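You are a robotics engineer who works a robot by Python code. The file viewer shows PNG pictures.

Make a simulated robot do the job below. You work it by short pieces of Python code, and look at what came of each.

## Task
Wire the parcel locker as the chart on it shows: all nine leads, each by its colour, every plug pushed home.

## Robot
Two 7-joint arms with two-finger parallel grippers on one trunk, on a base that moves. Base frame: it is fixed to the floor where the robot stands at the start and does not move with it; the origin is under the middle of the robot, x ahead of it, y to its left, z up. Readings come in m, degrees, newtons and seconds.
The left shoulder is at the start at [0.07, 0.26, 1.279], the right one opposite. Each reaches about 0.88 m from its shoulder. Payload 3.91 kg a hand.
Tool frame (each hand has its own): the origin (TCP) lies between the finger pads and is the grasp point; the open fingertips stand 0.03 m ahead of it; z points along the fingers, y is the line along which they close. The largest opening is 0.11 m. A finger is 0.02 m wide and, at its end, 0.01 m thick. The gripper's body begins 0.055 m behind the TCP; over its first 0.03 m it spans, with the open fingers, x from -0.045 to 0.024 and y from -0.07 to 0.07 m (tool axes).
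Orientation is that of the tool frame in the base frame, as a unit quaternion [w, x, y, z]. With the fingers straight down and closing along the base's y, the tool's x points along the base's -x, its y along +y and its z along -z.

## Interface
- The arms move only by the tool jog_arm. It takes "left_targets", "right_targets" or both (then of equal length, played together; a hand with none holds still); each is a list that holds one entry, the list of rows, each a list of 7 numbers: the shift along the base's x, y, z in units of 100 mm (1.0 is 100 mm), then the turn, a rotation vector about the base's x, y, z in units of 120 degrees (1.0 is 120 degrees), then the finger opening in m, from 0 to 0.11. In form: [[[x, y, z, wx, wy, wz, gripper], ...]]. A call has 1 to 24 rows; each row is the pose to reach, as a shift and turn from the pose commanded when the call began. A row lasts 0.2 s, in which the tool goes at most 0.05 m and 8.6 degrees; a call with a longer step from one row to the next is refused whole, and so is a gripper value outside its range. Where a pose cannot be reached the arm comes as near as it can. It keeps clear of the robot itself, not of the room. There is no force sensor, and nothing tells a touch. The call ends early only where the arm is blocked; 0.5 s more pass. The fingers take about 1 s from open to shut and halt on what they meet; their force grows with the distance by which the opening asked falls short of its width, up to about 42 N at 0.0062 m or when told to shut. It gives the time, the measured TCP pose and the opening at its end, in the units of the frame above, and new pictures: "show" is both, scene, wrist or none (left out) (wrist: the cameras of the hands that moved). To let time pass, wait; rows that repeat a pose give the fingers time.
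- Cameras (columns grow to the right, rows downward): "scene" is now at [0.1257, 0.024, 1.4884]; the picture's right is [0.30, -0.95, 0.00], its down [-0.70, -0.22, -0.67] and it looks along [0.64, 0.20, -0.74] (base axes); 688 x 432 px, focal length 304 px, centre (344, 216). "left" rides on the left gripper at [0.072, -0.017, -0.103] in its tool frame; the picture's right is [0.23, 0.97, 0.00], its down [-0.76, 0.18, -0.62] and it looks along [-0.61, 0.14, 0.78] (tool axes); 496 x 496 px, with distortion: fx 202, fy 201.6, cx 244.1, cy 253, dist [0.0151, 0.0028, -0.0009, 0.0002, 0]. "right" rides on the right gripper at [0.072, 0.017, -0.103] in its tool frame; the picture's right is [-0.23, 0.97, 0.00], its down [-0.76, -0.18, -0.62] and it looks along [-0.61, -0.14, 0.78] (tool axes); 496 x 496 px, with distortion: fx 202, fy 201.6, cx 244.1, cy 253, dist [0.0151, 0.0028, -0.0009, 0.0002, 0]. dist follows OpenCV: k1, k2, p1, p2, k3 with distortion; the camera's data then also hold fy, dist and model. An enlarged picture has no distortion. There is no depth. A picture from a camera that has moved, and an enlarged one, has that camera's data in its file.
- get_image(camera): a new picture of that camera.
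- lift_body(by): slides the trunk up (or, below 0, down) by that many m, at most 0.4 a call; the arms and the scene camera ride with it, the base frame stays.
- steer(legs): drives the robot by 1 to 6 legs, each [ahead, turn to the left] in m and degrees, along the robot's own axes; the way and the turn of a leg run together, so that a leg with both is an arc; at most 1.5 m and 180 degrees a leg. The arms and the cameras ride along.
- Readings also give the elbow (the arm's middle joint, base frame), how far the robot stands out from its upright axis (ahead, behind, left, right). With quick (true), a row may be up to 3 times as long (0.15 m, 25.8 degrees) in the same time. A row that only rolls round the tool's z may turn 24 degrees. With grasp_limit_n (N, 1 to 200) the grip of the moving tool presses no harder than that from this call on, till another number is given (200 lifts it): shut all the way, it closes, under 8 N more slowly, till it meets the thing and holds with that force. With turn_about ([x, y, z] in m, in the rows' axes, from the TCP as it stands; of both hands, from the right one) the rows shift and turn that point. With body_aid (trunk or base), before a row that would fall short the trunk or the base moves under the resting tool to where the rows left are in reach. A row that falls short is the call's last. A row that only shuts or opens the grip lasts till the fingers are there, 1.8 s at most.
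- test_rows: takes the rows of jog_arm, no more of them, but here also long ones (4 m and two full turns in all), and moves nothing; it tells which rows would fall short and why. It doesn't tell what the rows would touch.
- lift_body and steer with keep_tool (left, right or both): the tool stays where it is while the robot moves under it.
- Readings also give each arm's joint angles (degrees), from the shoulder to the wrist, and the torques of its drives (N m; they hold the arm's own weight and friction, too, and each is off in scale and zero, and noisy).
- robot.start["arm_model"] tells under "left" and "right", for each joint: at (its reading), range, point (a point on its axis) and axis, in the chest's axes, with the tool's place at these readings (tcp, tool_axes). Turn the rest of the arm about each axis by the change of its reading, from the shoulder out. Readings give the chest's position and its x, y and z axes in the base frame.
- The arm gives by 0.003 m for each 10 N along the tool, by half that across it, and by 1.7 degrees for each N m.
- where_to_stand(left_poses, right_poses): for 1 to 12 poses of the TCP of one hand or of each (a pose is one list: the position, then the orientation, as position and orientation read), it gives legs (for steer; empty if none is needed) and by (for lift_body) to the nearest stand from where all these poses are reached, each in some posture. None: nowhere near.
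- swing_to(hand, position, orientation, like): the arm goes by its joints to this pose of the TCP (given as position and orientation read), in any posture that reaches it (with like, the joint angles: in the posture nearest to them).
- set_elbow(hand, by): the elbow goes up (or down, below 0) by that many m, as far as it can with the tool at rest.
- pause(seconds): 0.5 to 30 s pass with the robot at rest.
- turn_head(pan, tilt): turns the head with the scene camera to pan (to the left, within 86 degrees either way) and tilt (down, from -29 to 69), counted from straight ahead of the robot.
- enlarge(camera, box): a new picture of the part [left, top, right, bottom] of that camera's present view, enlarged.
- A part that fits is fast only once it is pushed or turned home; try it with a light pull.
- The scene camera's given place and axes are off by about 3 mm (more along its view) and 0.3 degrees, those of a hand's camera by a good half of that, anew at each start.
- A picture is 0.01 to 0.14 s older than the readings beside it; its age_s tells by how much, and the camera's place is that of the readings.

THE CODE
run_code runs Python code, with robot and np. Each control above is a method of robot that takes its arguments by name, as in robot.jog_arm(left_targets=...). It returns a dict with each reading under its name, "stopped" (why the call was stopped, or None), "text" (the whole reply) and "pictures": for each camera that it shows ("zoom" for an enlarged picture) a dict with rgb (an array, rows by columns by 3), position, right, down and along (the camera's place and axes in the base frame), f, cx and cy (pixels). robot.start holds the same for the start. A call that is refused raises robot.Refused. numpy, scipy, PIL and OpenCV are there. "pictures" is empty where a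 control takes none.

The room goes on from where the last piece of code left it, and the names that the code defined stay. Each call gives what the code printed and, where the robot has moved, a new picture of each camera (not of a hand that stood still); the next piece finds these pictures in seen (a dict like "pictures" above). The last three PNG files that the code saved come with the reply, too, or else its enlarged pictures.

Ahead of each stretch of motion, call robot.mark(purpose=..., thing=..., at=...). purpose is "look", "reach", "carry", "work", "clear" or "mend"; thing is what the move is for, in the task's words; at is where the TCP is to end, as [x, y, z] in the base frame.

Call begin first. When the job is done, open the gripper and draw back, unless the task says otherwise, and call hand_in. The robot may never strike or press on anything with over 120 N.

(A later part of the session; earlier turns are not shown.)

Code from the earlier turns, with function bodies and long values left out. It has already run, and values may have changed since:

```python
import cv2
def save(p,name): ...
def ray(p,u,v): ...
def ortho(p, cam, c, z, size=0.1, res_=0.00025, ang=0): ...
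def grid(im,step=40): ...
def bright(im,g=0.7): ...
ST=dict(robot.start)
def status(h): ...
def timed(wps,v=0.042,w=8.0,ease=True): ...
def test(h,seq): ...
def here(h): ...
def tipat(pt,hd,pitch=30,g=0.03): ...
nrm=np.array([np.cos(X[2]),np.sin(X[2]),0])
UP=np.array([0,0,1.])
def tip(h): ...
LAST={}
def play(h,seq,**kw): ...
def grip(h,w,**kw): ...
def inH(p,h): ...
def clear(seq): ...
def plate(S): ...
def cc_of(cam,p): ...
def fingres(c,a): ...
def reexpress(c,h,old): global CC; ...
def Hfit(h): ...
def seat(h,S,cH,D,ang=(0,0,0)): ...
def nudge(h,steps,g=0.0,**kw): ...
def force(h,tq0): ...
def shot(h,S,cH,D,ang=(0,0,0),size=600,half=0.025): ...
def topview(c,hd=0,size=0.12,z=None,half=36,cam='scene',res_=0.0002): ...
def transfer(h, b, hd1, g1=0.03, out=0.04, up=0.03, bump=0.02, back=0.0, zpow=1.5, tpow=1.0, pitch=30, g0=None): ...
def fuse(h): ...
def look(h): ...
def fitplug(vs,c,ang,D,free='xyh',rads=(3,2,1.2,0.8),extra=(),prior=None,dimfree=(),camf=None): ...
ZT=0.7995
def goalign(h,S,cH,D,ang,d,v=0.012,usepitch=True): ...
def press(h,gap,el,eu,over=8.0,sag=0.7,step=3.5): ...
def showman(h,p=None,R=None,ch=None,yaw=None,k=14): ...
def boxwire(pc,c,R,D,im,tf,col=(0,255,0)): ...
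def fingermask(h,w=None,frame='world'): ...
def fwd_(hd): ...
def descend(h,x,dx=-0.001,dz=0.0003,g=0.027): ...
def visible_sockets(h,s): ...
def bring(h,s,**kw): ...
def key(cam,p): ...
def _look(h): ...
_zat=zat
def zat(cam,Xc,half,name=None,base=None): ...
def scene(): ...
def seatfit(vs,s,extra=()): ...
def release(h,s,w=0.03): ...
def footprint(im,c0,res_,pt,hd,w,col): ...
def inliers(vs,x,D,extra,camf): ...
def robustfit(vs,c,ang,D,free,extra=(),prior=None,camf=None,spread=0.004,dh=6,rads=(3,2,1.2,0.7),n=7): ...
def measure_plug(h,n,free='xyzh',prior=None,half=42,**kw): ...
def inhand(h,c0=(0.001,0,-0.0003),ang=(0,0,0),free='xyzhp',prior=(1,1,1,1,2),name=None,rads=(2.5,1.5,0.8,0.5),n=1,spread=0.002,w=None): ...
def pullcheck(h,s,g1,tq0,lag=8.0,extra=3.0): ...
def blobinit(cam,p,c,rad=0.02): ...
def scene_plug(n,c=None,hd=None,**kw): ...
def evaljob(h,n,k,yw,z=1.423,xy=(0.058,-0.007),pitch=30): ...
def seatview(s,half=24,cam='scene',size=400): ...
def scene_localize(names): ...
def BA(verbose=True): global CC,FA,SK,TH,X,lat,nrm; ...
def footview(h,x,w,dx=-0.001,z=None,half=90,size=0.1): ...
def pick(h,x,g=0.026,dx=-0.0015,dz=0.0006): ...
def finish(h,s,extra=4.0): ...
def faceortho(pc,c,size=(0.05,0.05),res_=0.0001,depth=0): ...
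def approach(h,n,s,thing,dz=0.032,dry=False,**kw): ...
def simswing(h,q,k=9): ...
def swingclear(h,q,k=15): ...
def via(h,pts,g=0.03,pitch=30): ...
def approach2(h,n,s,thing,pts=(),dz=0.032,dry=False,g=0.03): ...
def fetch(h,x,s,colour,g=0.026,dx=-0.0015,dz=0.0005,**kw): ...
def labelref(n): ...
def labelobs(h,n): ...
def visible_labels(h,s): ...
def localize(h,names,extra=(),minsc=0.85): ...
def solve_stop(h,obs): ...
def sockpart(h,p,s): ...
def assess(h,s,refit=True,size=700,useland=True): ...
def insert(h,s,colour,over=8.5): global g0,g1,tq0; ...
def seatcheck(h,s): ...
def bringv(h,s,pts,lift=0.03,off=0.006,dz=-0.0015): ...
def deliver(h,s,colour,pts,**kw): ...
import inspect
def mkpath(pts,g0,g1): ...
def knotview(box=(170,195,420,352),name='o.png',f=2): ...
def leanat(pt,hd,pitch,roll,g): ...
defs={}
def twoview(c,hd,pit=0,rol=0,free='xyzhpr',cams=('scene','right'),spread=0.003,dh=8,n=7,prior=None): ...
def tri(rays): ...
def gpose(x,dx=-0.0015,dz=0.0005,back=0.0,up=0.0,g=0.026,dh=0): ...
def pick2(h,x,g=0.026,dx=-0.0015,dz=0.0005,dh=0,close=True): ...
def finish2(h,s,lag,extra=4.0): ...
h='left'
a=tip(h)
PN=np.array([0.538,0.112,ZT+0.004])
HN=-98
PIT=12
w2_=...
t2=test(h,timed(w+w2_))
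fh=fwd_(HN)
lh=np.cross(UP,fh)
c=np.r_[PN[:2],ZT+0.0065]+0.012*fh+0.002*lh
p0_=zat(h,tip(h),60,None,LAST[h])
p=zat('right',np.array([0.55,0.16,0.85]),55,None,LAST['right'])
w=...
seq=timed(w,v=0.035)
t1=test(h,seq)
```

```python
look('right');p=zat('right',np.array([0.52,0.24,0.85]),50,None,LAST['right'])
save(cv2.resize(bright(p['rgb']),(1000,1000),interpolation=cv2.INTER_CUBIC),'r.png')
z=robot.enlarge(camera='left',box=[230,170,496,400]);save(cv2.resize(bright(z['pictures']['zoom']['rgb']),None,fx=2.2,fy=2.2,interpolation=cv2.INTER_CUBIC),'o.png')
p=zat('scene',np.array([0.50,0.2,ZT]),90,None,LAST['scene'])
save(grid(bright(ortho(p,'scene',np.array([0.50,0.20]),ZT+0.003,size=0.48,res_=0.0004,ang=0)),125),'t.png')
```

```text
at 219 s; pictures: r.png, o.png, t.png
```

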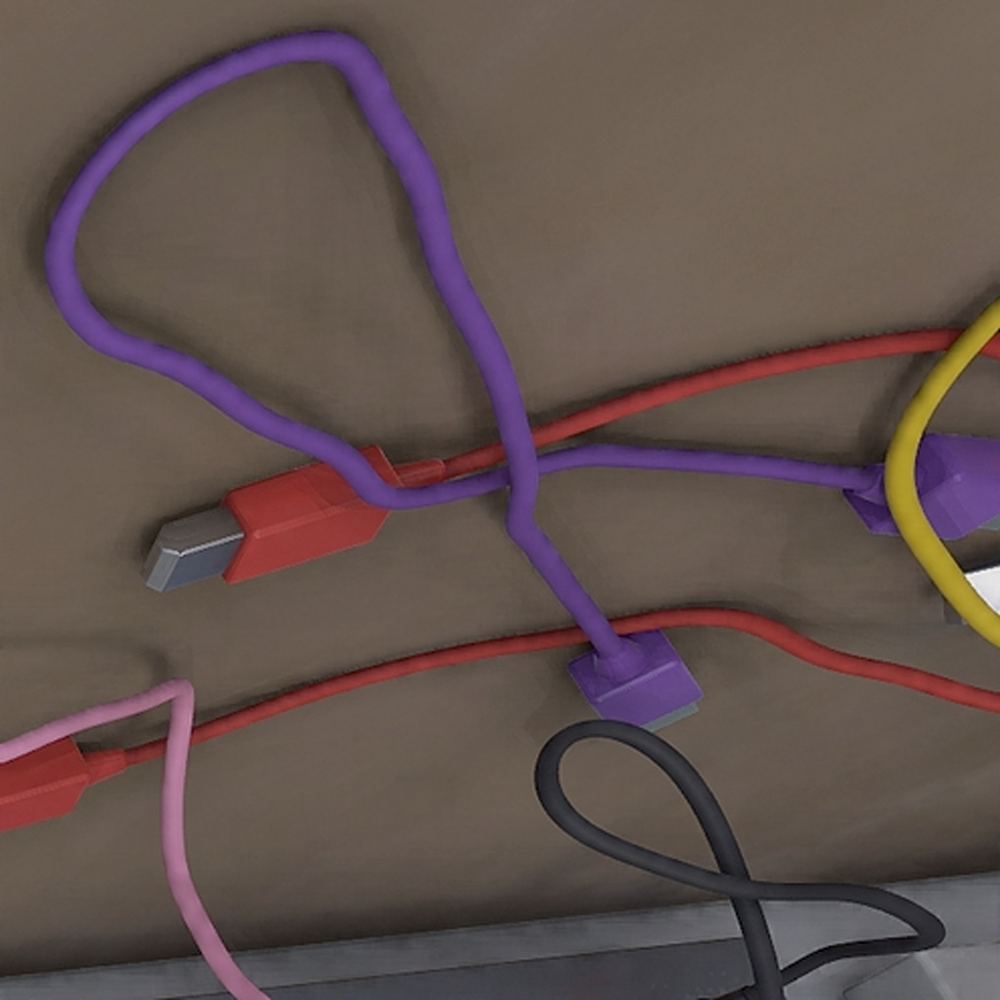

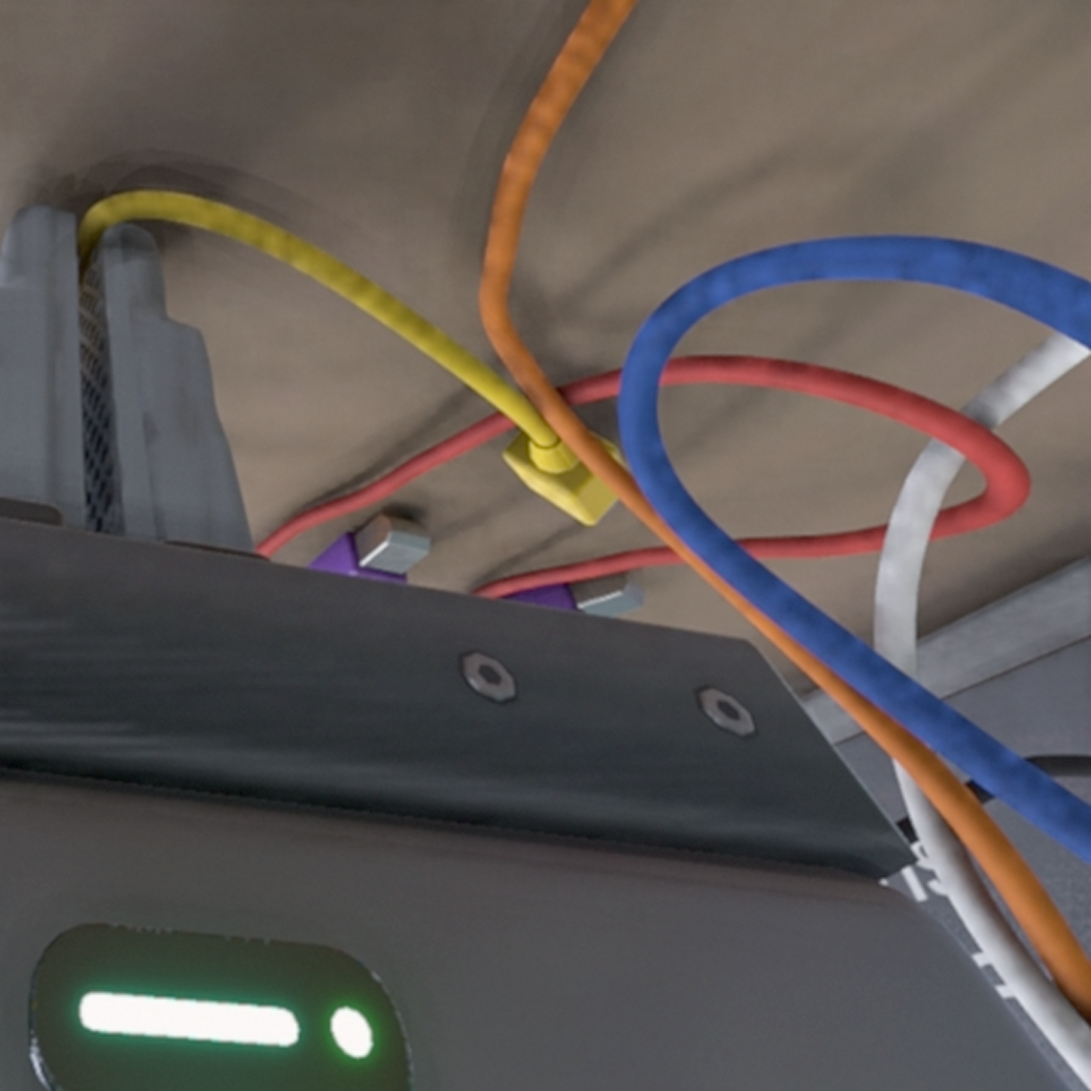

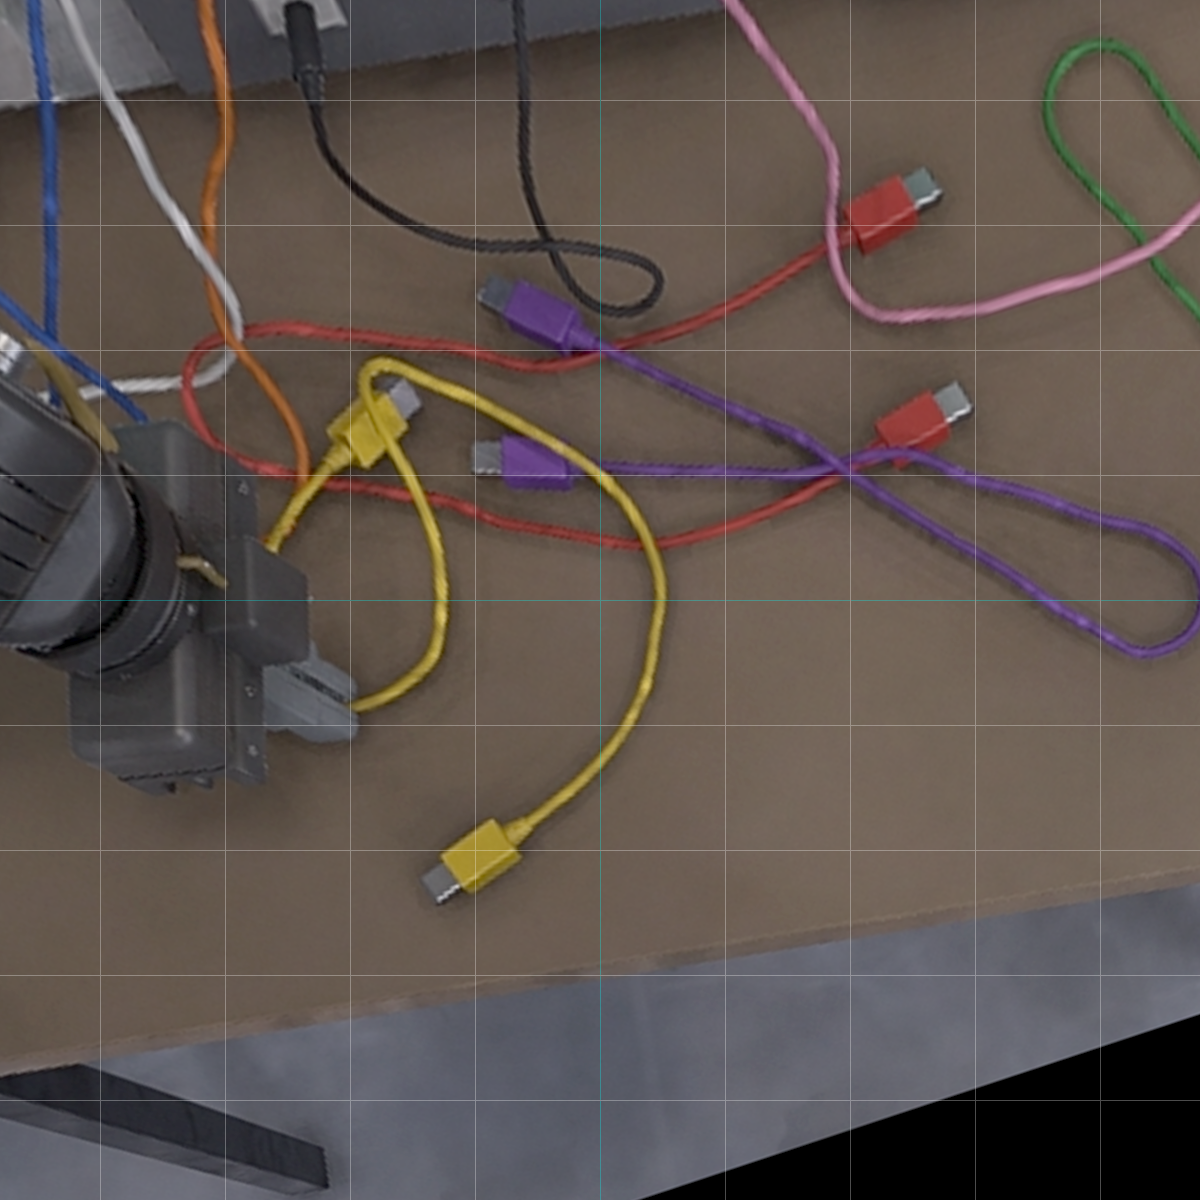

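```python
w=mkpath([(np.array((0.41,0.325,0.815)),-90,12),(np.array((0.36,0.365,0.812)),-95,12)],0.0,0.0)
seq=timed(w,v=0.028);t1=test(h,seq);print(len(seq),clear(seq),t1)
if 'every row' in t1:
    robot.mark(purpose="mend",thing="yellow plug, off the red lead",at=seq[-1][0].tolist())
    play(h,seq);status(h);scene();knotview((190,205,420,345),'o.png',2)
```

```text
6 hand clears face 173 mm, table 87 mm every row is in reach
  err mm fwd/left/up: cam [2.1 0.3 0.7] reading [ 1.7 -0.4  0.6] rot [-0.02  0.17  0.32] w 0.0026
left tcp [0.3606 0.3691 0.8421] tip [0.3601 0.3629 0.8127] head/pitch/roll [-94.68  11.83  -0.02] w 0.0026 q [61.6, 50.0, -122.7, 98.1, -30.4, -14.1, 28.0] chest [ 0.059  -0.005   1.4217] 6.67 t 220.9
at 222 s; pictures: scene, left, o.png
```

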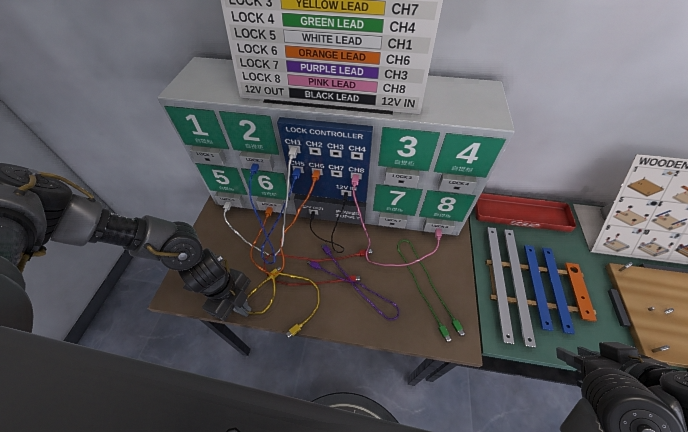

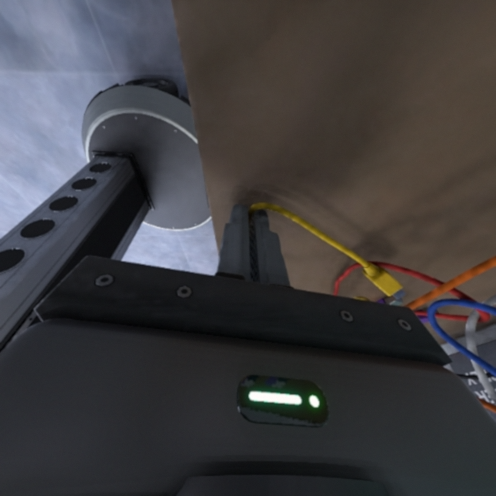

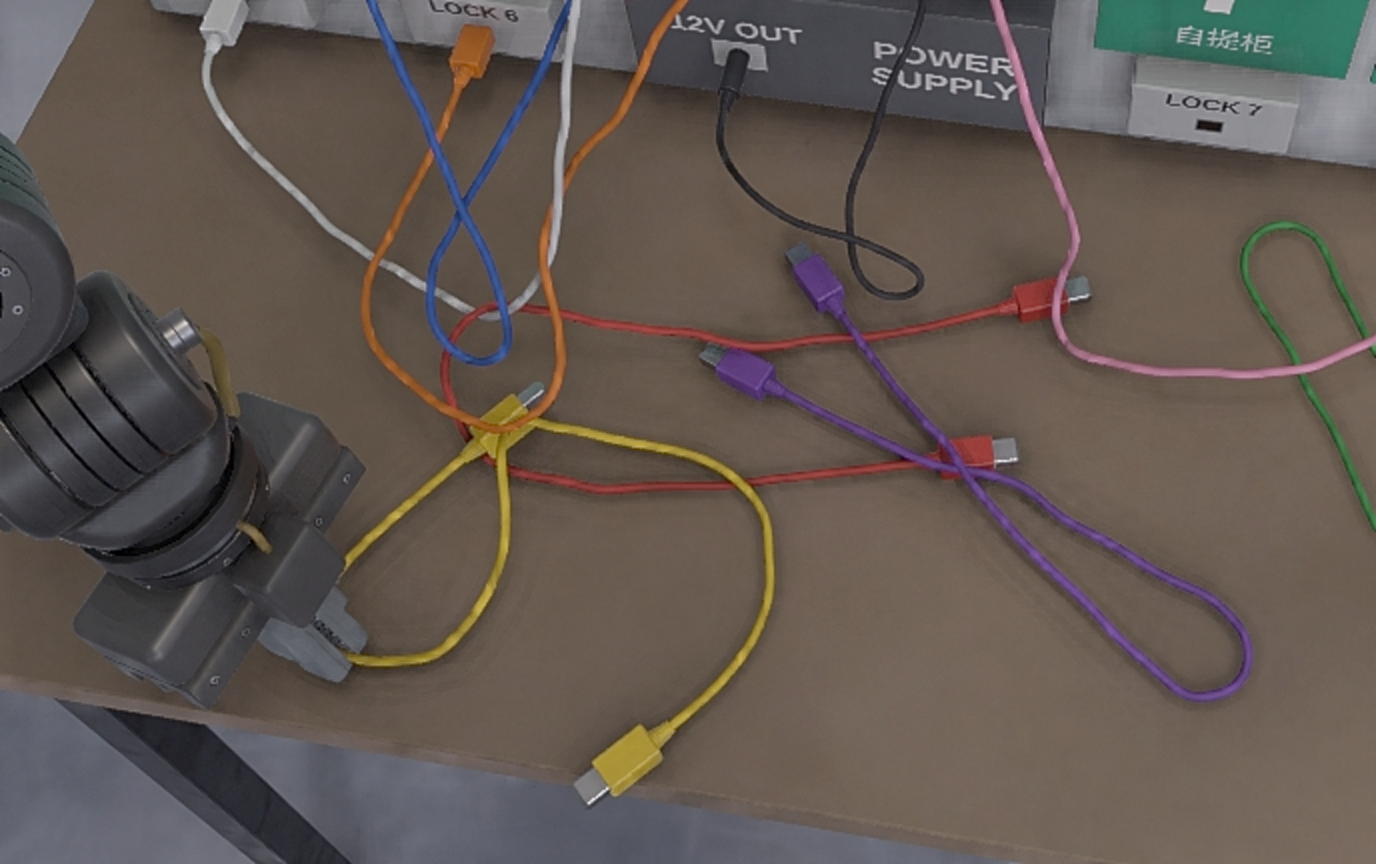

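```python
zl=robot.enlarge(camera='left',box=[310,220,496,380])['pictures']['zoom'];zs=robot.enlarge(camera='scene',box=[235,235,335,300])['pictures']['zoom']
print(zl['rgb'].shape,zs['rgb'].shape)
save(cv2.resize(bright(zl['rgb']),None,fx=2,fy=2,interpolation=cv2.INTER_CUBIC),'o.png');save(cv2.resize(bright(zs['rgb']),None,fx=2,fy=2,interpolation=cv2.INTER_CUBIC),'r.png')
print(defs['onplane']);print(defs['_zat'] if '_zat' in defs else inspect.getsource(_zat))
```

```text
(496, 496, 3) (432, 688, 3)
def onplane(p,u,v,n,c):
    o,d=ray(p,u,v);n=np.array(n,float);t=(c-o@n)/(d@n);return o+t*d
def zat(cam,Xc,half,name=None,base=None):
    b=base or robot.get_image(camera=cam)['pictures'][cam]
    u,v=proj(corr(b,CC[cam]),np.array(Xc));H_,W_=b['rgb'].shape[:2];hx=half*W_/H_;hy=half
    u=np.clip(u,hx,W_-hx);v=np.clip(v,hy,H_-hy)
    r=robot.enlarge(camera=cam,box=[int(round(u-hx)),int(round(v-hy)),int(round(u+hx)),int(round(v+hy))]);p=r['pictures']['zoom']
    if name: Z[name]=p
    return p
at 222 s; pictures: o.png, r.png
```

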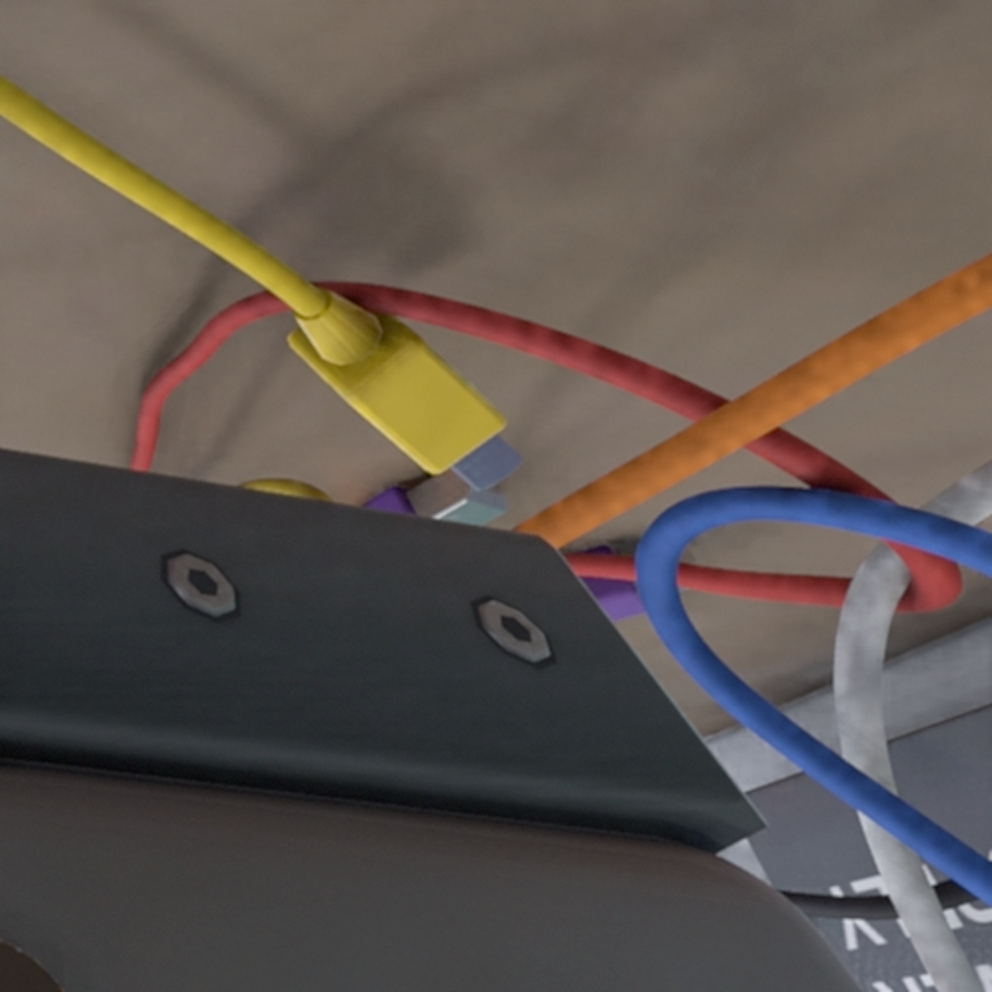

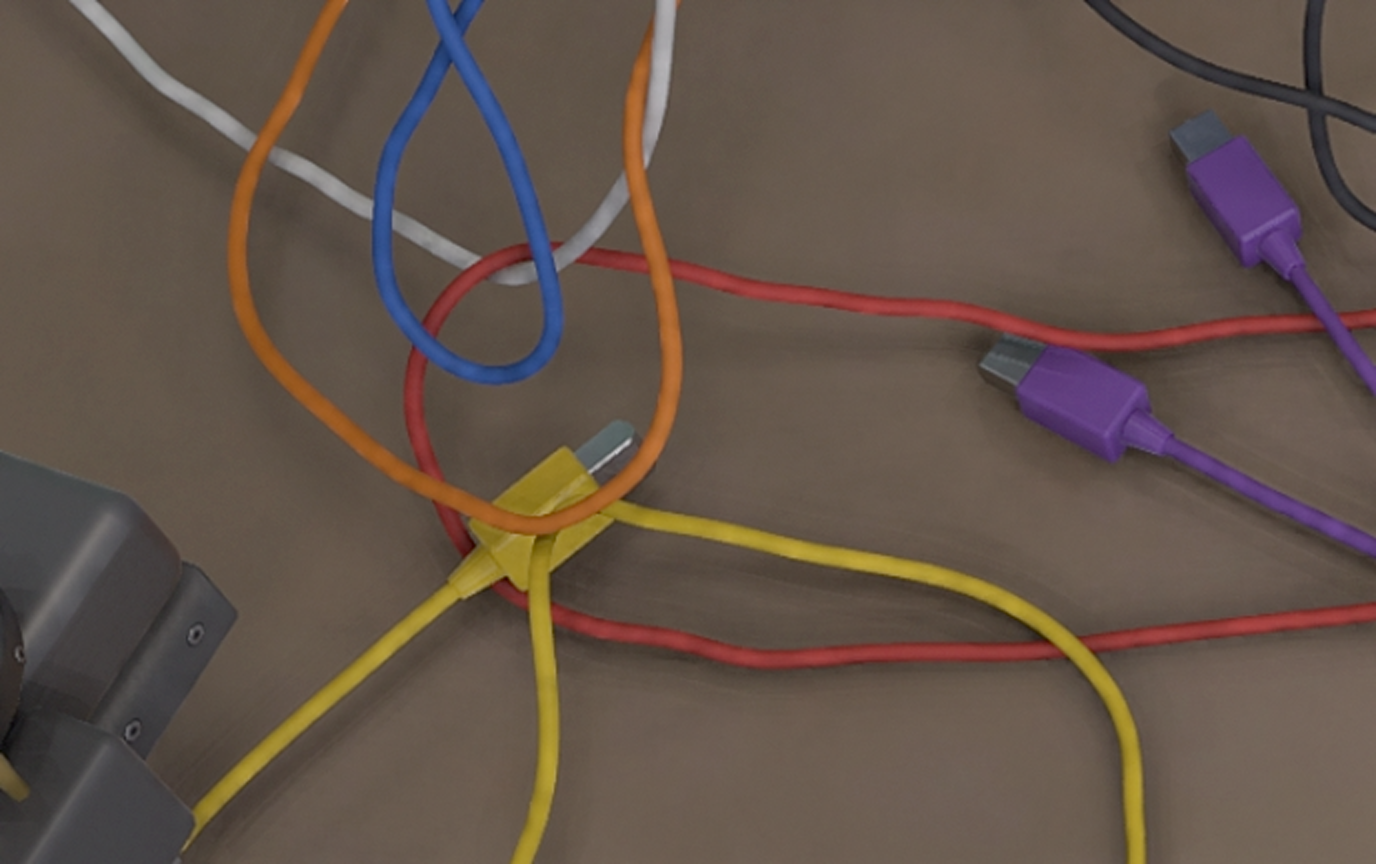

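```python
cl=cc_of('left',zl);cs=cc_of('scene',zs)
def T2(a_,b_):
    r1=ray(cl,a_[0]/2,a_[1]/2);r2=ray(cs,b_[0]/2,b_[1]/2);P_=tri([r1,r2]);return P_,np.linalg.norm(np.cross(P_-r1[0],r1[1]/np.linalg.norm(r1[1])))
print('y2 boot',T2((315,303),(457,585)));print('y2 tip',T2((500,470),(630,432)));print('hook',T2((905,590),(540,255)))
def along_epi(b_,poly):
    # scene pixel against a polyline of the left view
    best_=None;poly=np.array(poly,float)
    for i in range(len(poly)-1):
        for u in np.linspace(0,1,20):
            P_,e_=T2(poly[i]+u*(poly[i+1]-poly[i]),b_)
            if best_ is None or e_<best_[1]: best_=(P_,e_)
    return best_
for b_ in ((300,385),(400,470),(470,510)): print('orange',along_epi(b_,[(520,540),(700,445),(900,320),(990,275)]))
print('blue',along_epi((500,377),[(700,680),(655,560),(700,510),(800,500),(900,520)]))
print('kink',along_epi((570,510),[(240,490),(280,485),(330,498)]))
```

```text
y2 boot (array([0.4579, 0.3464, 0.8285]), np.float64(3.564172106572504e-05))
y2 tip (array([0.4987, 0.3238, 0.8377]), np.float64(0.0004863031624250265))
hook (array([0.5192, 0.3494, 0.8651]), np.float64(9.423919643508188e-05))
orange (array([0.4776, 0.3858, 0.8597]), np.float64(2.0105503248761333e-05))
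orange (array([0.464 , 0.3537, 0.8667]), np.float64(0.00017467805995397475))
orange (array([0.4683, 0.343 , 0.8595]), np.float64(0.005973229752501364))
blue (array([0.4914, 0.3456, 0.8623]), np.float64(4.178874951453016e-05))
kink (array([0.472 , 0.3229, 0.8461]), np.float64(0.0025267249984094273))
at 222 s; pictures: none, as the robot has not moved
```

```python
p=zat('scene',np.array([0.50,0.1,ZT]),90,None,LAST['scene'])
save(grid(bright(ortho(p,'scene',np.array([0.50,0.10]),ZT+0.003,size=0.48,res_=0.0004,ang=0)),125),'t.png')
status('right');showman('right',k=8)
```

```text
right tcp [ 0.4274 -0.3424  1.0289] tip [ 0.4414 -0.3372  1.0029] head/pitch/roll [20.07 29.9   0.24] w 0.0296 q [-6.9, -6.8, 27.1, 138.0, 47.5, -112.8, -83.5] chest [ 0.059  -0.005   1.4217] 6.67 t 220.9
   [  63.  -20.  133.  138.  -46. -113.  -97.] m [2.] elb [ 0.457 -0.111  1.236]
   [  62.  -21.  131.  138.  -44. -113.  -97.] m [2.] elb [ 0.451 -0.106  1.231]
   [  -4.  -11.   33.  138.   41. -113.  -85.] m [2.] elb [ 0.152 -0.198  1.047]
   [  -6.   -8.   29.  138.   46. -113.  -84.] m [2.] elb [ 0.141 -0.218  1.044]
   [ -14.   18.    0.  139.   82. -110.  -81.] m [2.] elb [ 0.117 -0.376  1.064]
   [ 23.  83. -71. 137. -20. -46.  92.] m [7.] elb [ 0.242 -0.62   1.354]
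   [-18.  72. -15. 138. -42. -46.  95.] m [6.] elb [ 0.19  -0.611  1.293]
   [-20.  55.   6. 138. -70. -44.  98.] m [6.] elb [ 0.151 -0.569  1.208]
at 222 s; pictures: t.png
```

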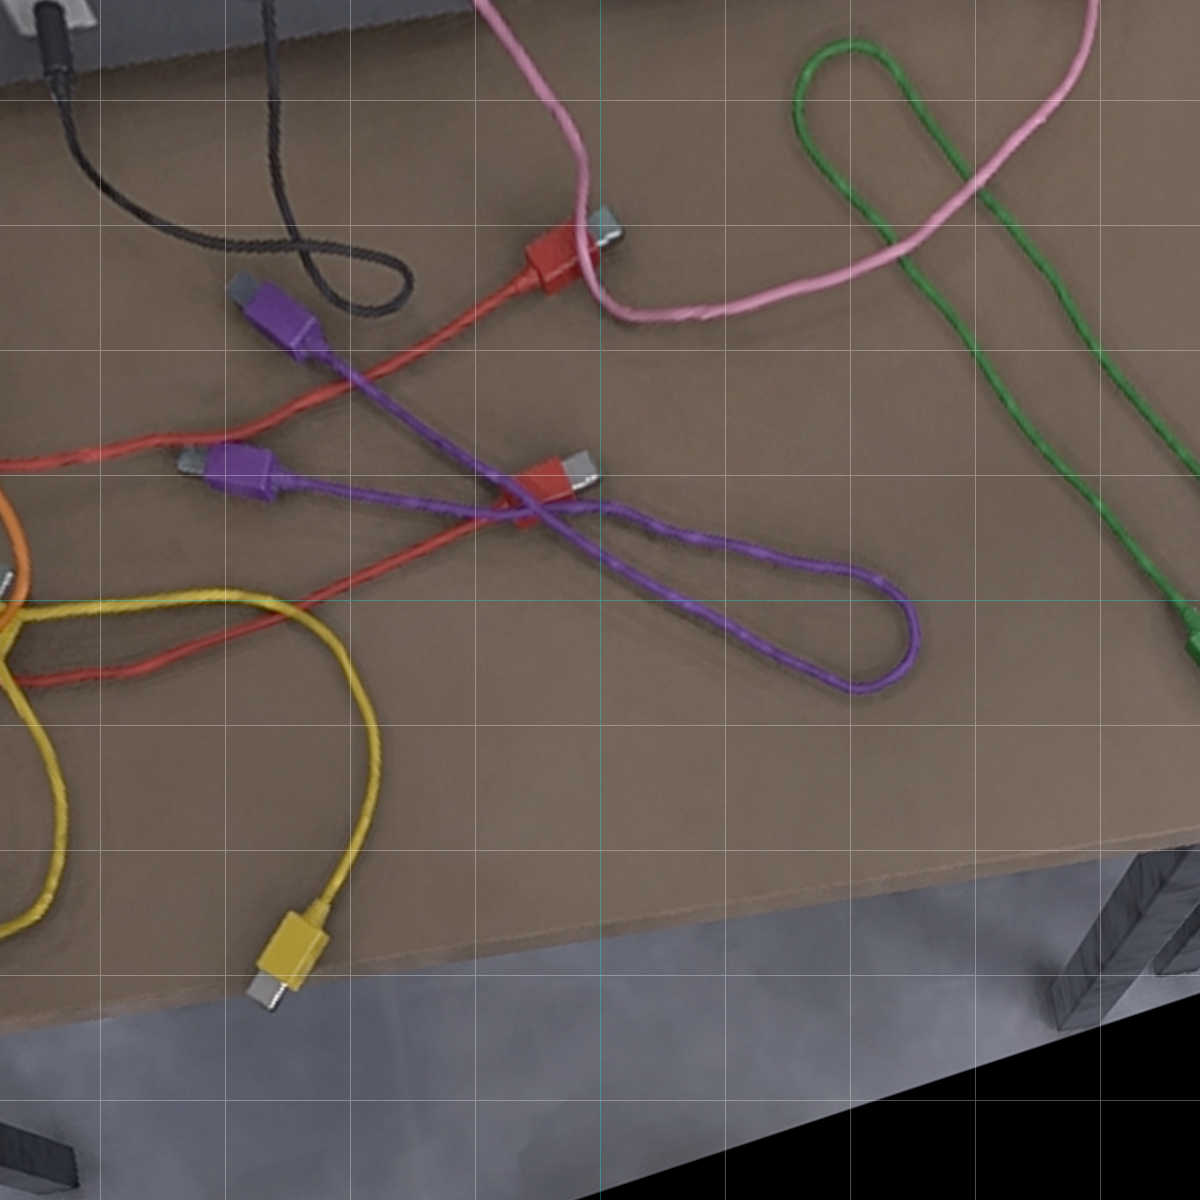

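```python
h='right';PN=np.array([0.517,0.073,ZT+0.004]);HN=70;PIT=12
for mid,hm in (((0.50,-0.15,0.92),40),((0.52,-0.18,0.92),30),((0.48,-0.2,0.93),35)):
    w=mkpath([(np.array(mid),hm,25),(PN+UP*0.04,HN,PIT)],0.03,0.05)
    seq=timed(w)
    w2_=[tipat(PN,HN,PIT),tipat((0.52,0.09,0.90),HN,PIT),tipat((0.53,0.12,1.02),HN,PIT),tipat((0.45,0.04,1.0),85,PIT),tipat((0.455,-0.02,0.81),95,PIT)]
    t1=test(h,seq+w2_[:1]);t2=test(h,timed(w+w2_));print(len(seq),clear(seq),t1[:150],'|',t2[:200])
    if 'every row' in t1 and 'every row' in t2:
        robot.mark(purpose="reach",thing="purple lead lying on the red lead",at=tipat(PN,HN,PIT)[0].tolist())
        play(h,seq);status(h)
        p=zat(h,PN,80,None,LAST[h])
        save(grid(bright(ortho(p,h,PN,ZT+0.006,size=0.16,res_=0.0002,ang=HN)),50),'o.png');break
```

```text
13 hand clears face 139 mm, table 122 mm right hand would fall short: row 8, 9, 10, 11, 12, 13, 14 (row 8: the arm would meet the robot's body; short by 0.008 m and 1.0 degrees; another postu | right hand would fall short: row 4, 5, 6, 7, 8, 9, 10, 13 (row 4: the arm would meet the robot's body; short by 0.031 m and 4.0 degrees; another posture of the arm reaches the last pose; with body_aid
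13 hand clears face 139 mm, table 122 mm right hand would fall short: row 8, 9, 10, 11, 12, 13, 14 (row 8: the arm would meet the robot's body; short by 0.04 m and 6.0 degrees; another postur | right hand would fall short: row 5, 6, 7, 8, 9, 10, 11, 14 (row 5: the arm would meet the robot's body; short by 0.081 m and 12.0 degrees; another posture of the arm reaches the last pose; with body_a
13 hand clears face 139 mm, table 122 mm right hand would fall short: row 9, 10, 11, 12, 13, 14 (row 9: the arm would meet the robot's body; short by 0.039 m and 5.0 degrees; another posture  | right hand would fall short: row 4, 5, 6, 7, 8, 9, 10, 13 (row 4: the arm would meet the robot's body; short by 0.031 m and 4.0 degrees; another posture of the arm reaches the last pose; with body_aid
at 222 s; pictures: scene
```

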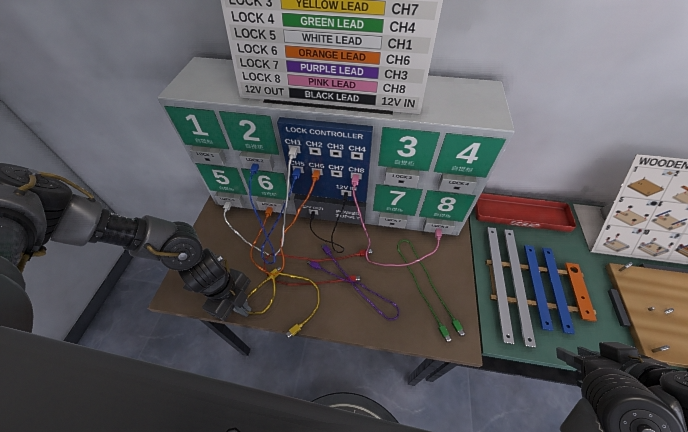

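```python
p_,R_,_=tipat(PN+UP*0.04,HN,PIT);print('target');showman(h,p_,R_,k=8)
for mid,hm,pm in (((0.52,-0.2,0.87),10,30),((0.50,-0.1,0.87),10,30),((0.50,-0.1,0.87),-10,30),((0.50,-0.25,0.89),0,35),((0.50,-0.05,0.86),20,35)):
    p_,R_,_=tipat(mid,hm,pm);print(mid,hm,pm);showman(h,p_,R_,k=8)
    for pit in (12,25):
        w=mkpath([(np.array(mid),hm,pm),(PN+UP*0.04,HN,pit)],0.03,0.05);seq=timed(w);print('   ',pit,len(seq),test(h,seq+[tipat(PN,HN,pit)])[:120])
```

```text
target
   [ 12. -23. -23.  72.  51. -79. -88.] m [0.] elb [ 0.239 -0.086  1.091]
   [ 11. -16. -26.  77.  20. -84. -55.] m [7.] elb [ 0.238 -0.129  1.073]
   [ 13. -11. -23.  77. -26. -83. -13.] m [12.] elb [ 0.261 -0.159  1.069]
   [ 21.  -7. -28.  71. -56. -77.  21.] m [16.] elb [ 0.309 -0.179  1.082]
   [ 31.  -1. -46.  67. -67. -62.  48.] m [17.] elb [ 0.37  -0.204  1.111]
   [ 46.   4. -76.  69. -64. -41.  71.] m [20.] elb [ 0.434 -0.217  1.164]
   [  62.    2. -108.   72.  -51.  -22.   92.] m [25.] elb [ 0.484 -0.198  1.235]
   [  78.  -11. -145.   77.  -26.   -7.  119.] m [2.] elb [ 0.501 -0.125  1.321]
(0.52, -0.2, 0.87) 10 30
   [ -9. -23.  18. 111.   9. -68. -40.] m [0.] elb [ 0.117 -0.122  1.069]
   [-13. -10.   7. 111.   2. -68. -16.] m [13.] elb [ 0.101 -0.203  1.05 ]
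   [-13.   6.  -4. 111.  -7. -68.  11.] m [29.] elb [ 0.111 -0.296  1.047]
   [ -9.  19. -16. 111. -14. -67.  35.] m [33.] elb [ 0.144 -0.375  1.062]
   [  2.  36. -39. 111. -19. -65.  65.] m [33.] elb [ 0.22  -0.456  1.105]
   [ 22.  46. -68. 111. -19. -63.  89.] m [33.] elb [ 0.306 -0.49   1.162]
   [  50.   45. -106.  111.  -16.  -61.  113.] m [33.] elb [ 0.401 -0.477  1.231]
   [  74.   30. -144.  111.   -9.  -59.  140.] m [3.] elb [ 0.492 -0.394  1.304]
    12 16 right hand would fall short: row 4, 5, 6, 7, 8, 9, 10, 11, 12, 13, 14, 15, 16, 17 (row 4: the arm would meet the robot's
    25 15 right hand would fall short: row 3, 4, 5, 6, 7, 8, 9, 10, 11, 12, 13, 14, 15, 16 (row 3: the arm would meet the robot's 
(0.5, -0.1, 0.87) 10 30
   [-13. -23.  -6. 108.  40. -59. -49.] m [0.] elb [ 0.094 -0.114  1.076]
   [-10.  -3. -27. 108.  44. -65. -25.] m [20.] elb [ 0.119 -0.228  1.045]
   [ -2.  15. -46. 108.  39. -71.   6.] m [36.] elb [ 0.179 -0.327  1.05 ]
   [  8.  25. -59. 109.  21. -74.  38.] m [35.] elb [ 0.239 -0.385  1.074]
   [ 19.  31. -69. 110.  -5. -75.  74.] m [34.] elb [ 0.301 -0.413  1.107]
   [ 33.  33. -82. 109. -28. -73. 107.] m [35.] elb [ 0.364 -0.411  1.143]
   [  51.   28. -103.  108.  -42.  -69.  140.] m [32.] elb [ 0.439 -0.377  1.197]
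   [  69.   16. -131.  108.  -43.  -63.  170.] m [2.] elb [ 0.504 -0.295  1.269]
    12 17 right hand would fall short: row 4, 5, 6, 7, 8, 9, 10, 11, 12, 13, 14, 15, 16 (row 4: the arm would meet the robot's bod
    25 17 right hand would fall short: row 4, 5, 6, 7, 8, 9, 10, 11, 12, 13, 14, 15, 16, 17, 18 (row 4: the arm would meet the rob
(0.5, -0.1, 0.87) -10 30
   [  57.   12. -110.  100.  -84.  -65. -155.] m [0.] elb [ 0.472 -0.272  1.208]
   [  72.   -1. -139.  103.  -67.  -52. -139.] m [8.] elb [ 0.506 -0.189  1.285]
   [ -3.  -6. -36. 101.  76. -59. -28.] m [8.] elb [ 0.155 -0.195  1.047]
   [ 28.  21. -94. 102.  70. -88.  38.] m [14.] elb [ 0.338 -0.343  1.099]
   [ 26.  26. -86. 106.  33. -88.  68.] m [27.] elb [ 0.332 -0.373  1.106]
   [ 24.  27. -74. 107.  -8. -87.  98.] m [28.] elb [ 0.325 -0.381  1.104]
   [ 23.  24. -63. 105. -48. -88. 128.] m [27.] elb [ 0.326 -0.362  1.098]
   [ 25.  18. -60. 100. -83. -88. 158.] m [1.] elb [ 0.34  -0.328  1.096]
    12 20 every row is in reach
    25 19 every row is in reach
(0.5, -0.25, 0.89) 0 35
   [-14. -21.  23. 118.  -3. -64. -22.] m [2.] elb [ 0.083 -0.14   1.068]
   [-19.  -1.   4. 118.   4. -64.  -1.] m [22.] elb [ 0.063 -0.26   1.054]
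   [-18.  18. -14. 118.  10. -64.  20.] m [26.] elb [ 0.09  -0.376  1.068]
   [-11.  34. -32. 118.  14. -65.  38.] m [26.] elb [ 0.144 -0.455  1.099]
   [  8.  49. -63. 118.  17. -67.  62.] m [26.] elb [ 0.239 -0.514  1.156]
   [ 33.  53. -96. 118.  18. -68.  83.] m [26.] elb [ 0.325 -0.521  1.208]
   [  53.   50. -123.  118.   17.  -69.  101.] m [24.] elb [ 0.391 -0.501  1.249]
   [  70.   39. -147.  118.   12.  -70.  125.] m [0.] elb [ 0.46  -0.447  1.293]
    12 16 right hand would fall short: row 3, 4, 5, 6, 7, 8, 9, 10, 11, 12, 13, 14, 15, 16 (row 3: the arm would meet the robot's 
    25 16 right hand would fall short: row 3, 4, 5, 6, 7, 8, 9, 10, 11, 12, 13, 14, 15, 16, 17 (row 3: the arm would meet the robo
(0.5, -0.05, 0.86) 20 35
   [-16. -22.  -7. 105.  20. -54. -40.] m [1.] elb [ 0.077 -0.119  1.077]
   [-10.  -0. -29. 104.  26. -58. -13.] m [23.] elb [ 0.115 -0.242  1.045]
   [  0.  16. -51. 104.  26. -63.  14.] m [39.] elb [ 0.19  -0.331  1.051]
   [ 16.  26. -73. 105.  20. -66.  44.] m [39.] elb [ 0.282 -0.381  1.085]
   [ 32.  29. -91. 105.   9. -68.  71.] m [39.] elb [ 0.356 -0.39   1.127]
   [  49.   26. -111.  105.   -6.  -68.  104.] m [36.] elb [ 0.432 -0.365  1.182]
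   [  62.   18. -128.  105.  -18.  -67.  134.] m [19.] elb [ 0.484 -0.31   1.234]
   [  73.    4. -146.  104.  -26.  -63.  164.] m [1.] elb [ 0.511 -0.22   1.286]
    12 17 right hand would fall short: row 4, 5, 6, 7, 8, 9, 10, 11, 12, 13, 14, 15, 16, 17, 18 (row 4: the arm would meet the rob
    25 16 right hand would fall short: row 4, 5, 6, 7, 8, 9, 10, 11, 12, 13, 14, 15, 16, 17 (row 4: the arm would meet the robot's
at 222 s; pictures: scene
```

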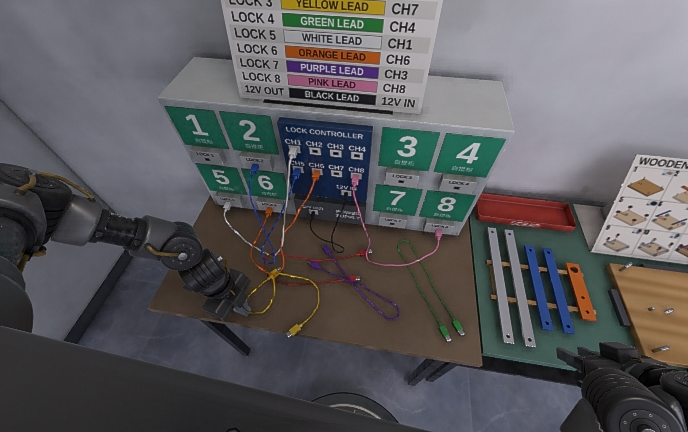

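```python
for mid,hm,pm in (((0.50,-0.12,0.885),-3,30),((0.50,-0.1,0.875),-10,30),((0.50,-0.1,0.87),-10,30)):
    w=mkpath([(np.array(mid),hm,pm),(PN+UP*0.04,HN,PIT)],0.03,0.05);seq=timed(w)
    w2_=[tipat(PN,HN,PIT),tipat((0.52,0.09,0.90),HN,PIT),tipat((0.53,0.12,1.02),HN,PIT),tipat((0.45,0.04,1.0),85,PIT),tipat((0.455,-0.02,0.81),95,PIT)]
    t1=test(h,seq+w2_[:1]);t2=test(h,timed(w+w2_));print(len(seq),clear(seq),t1[:150],'|',t2[:200])
    if 'every row' in t1:
        robot.mark(purpose="reach",thing="purple lead lying on the red lead",at=tipat(PN,HN,PIT)[0].tolist())
        play(h,seq);status(h)
        p=zat(h,PN,80,None,LAST[h])
        save(grid(bright(ortho(p,h,PN,ZT+0.006,size=0.16,res_=0.0002,ang=HN)),50),'o.png')
        print(test(h,timed([here(h)]+w2_)));break
```

```text
18 hand clears face 139 mm, table 120 mm every row is in reach | every row is in reach
  err mm fwd/left/up: cam [-0.7 -0.3  0.2] reading [-0.4 -0.1 -0.4] rot [-0.14 -0.09 -0.09] w 0.0493
right tcp [0.5149 0.0664 0.873 ] tip [0.5172 0.0723 0.8437] head/pitch/roll [69.91 12.09 -0.14] w 0.0493 q [18.6, -7.9, -25.3, 72.9, -50.1, -79.3, 13.5] chest [ 0.0592 -0.005   1.422 ] 6.67 t 226.7
every row is in reach
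at 227 s; pictures: scene, right, o.png
```

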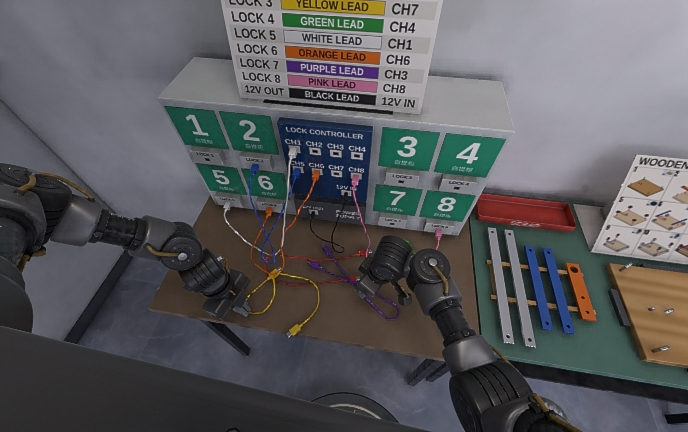

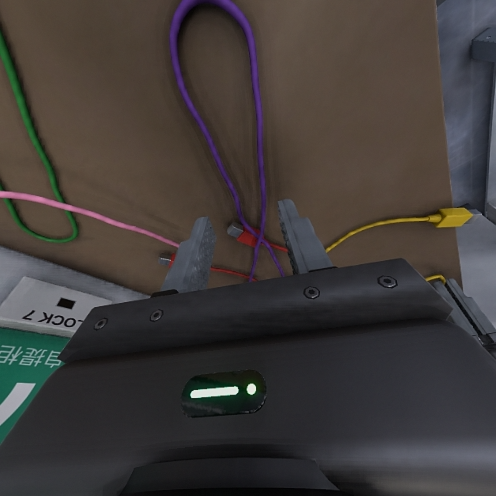

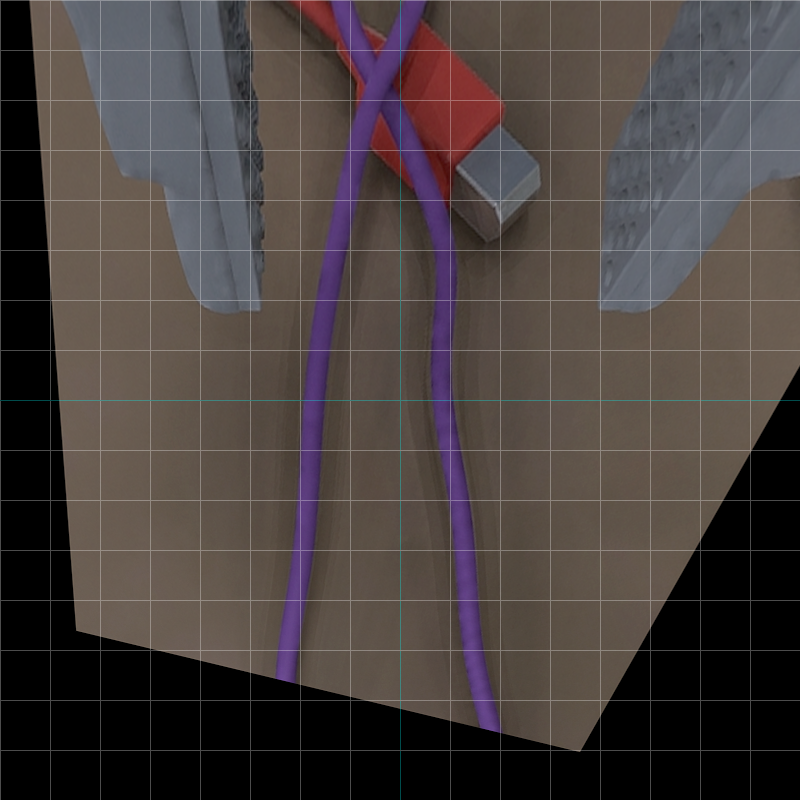

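```python
fh=fwd_(HN);lh=np.cross(UP,fh)
c=np.r_[PN[:2],ZT+0.0032]+0.0045*lh
play(h,timed([here(h),tipat(c+UP*0.014,HN,PIT,0.048),tipat(c,HN,PIT,0.048)],v=0.018));grip(h,0.0)
p0_=zat(h,tip(h),70,None,LAST[h]);save(cv2.resize(bright(p0_['rgb']),(700,700)),'r.png')
if ST['right_gripper_width']>0.0015:
    h='left';w=mkpath([(np.array((0.315,0.415,0.815)),-105,12)],0.0,0.0)
    seq=timed(w,v=0.028);t1=test(h,seq);print(len(seq),clear(seq),t1)
    if 'every row' in t1:
        robot.mark(purpose="mend",thing="yellow plug, off the red lead",at=seq[-1][0].tolist())
        play(h,seq);status(h);scene();knotview((190,205,420,345),'o.png',2)
```

```text
err mm fwd/left/up: cam [ 0.5 -1.1 -0.9] reading [ 0.7 -0.3 -0.9] rot [ 0.33  0.18 -0.04] w 0.0487
  w 0.0031 t 228.9
4 hand clears face 249 mm, table 92 mm every row is in reach
  err mm fwd/left/up: cam [-0.5 -1.9  1.3] reading [-0.6 -2.3  1.4] rot [-0.23 -0.04 -0.37] w 0.0024
left tcp [0.3149 0.422  0.8457] tip [0.3131 0.416  0.8164] head/pitch/roll [-105.37   12.04   -0.23] w 0.0024 q [59.9, 57.8, -123.1, 98.5, -30.1, -10.9, 10.7] chest [ 0.0588 -0.0047  1.4222] 6.66 t 230.5
at 233 s; pictures: scene, right, left, r.png, o.png
```

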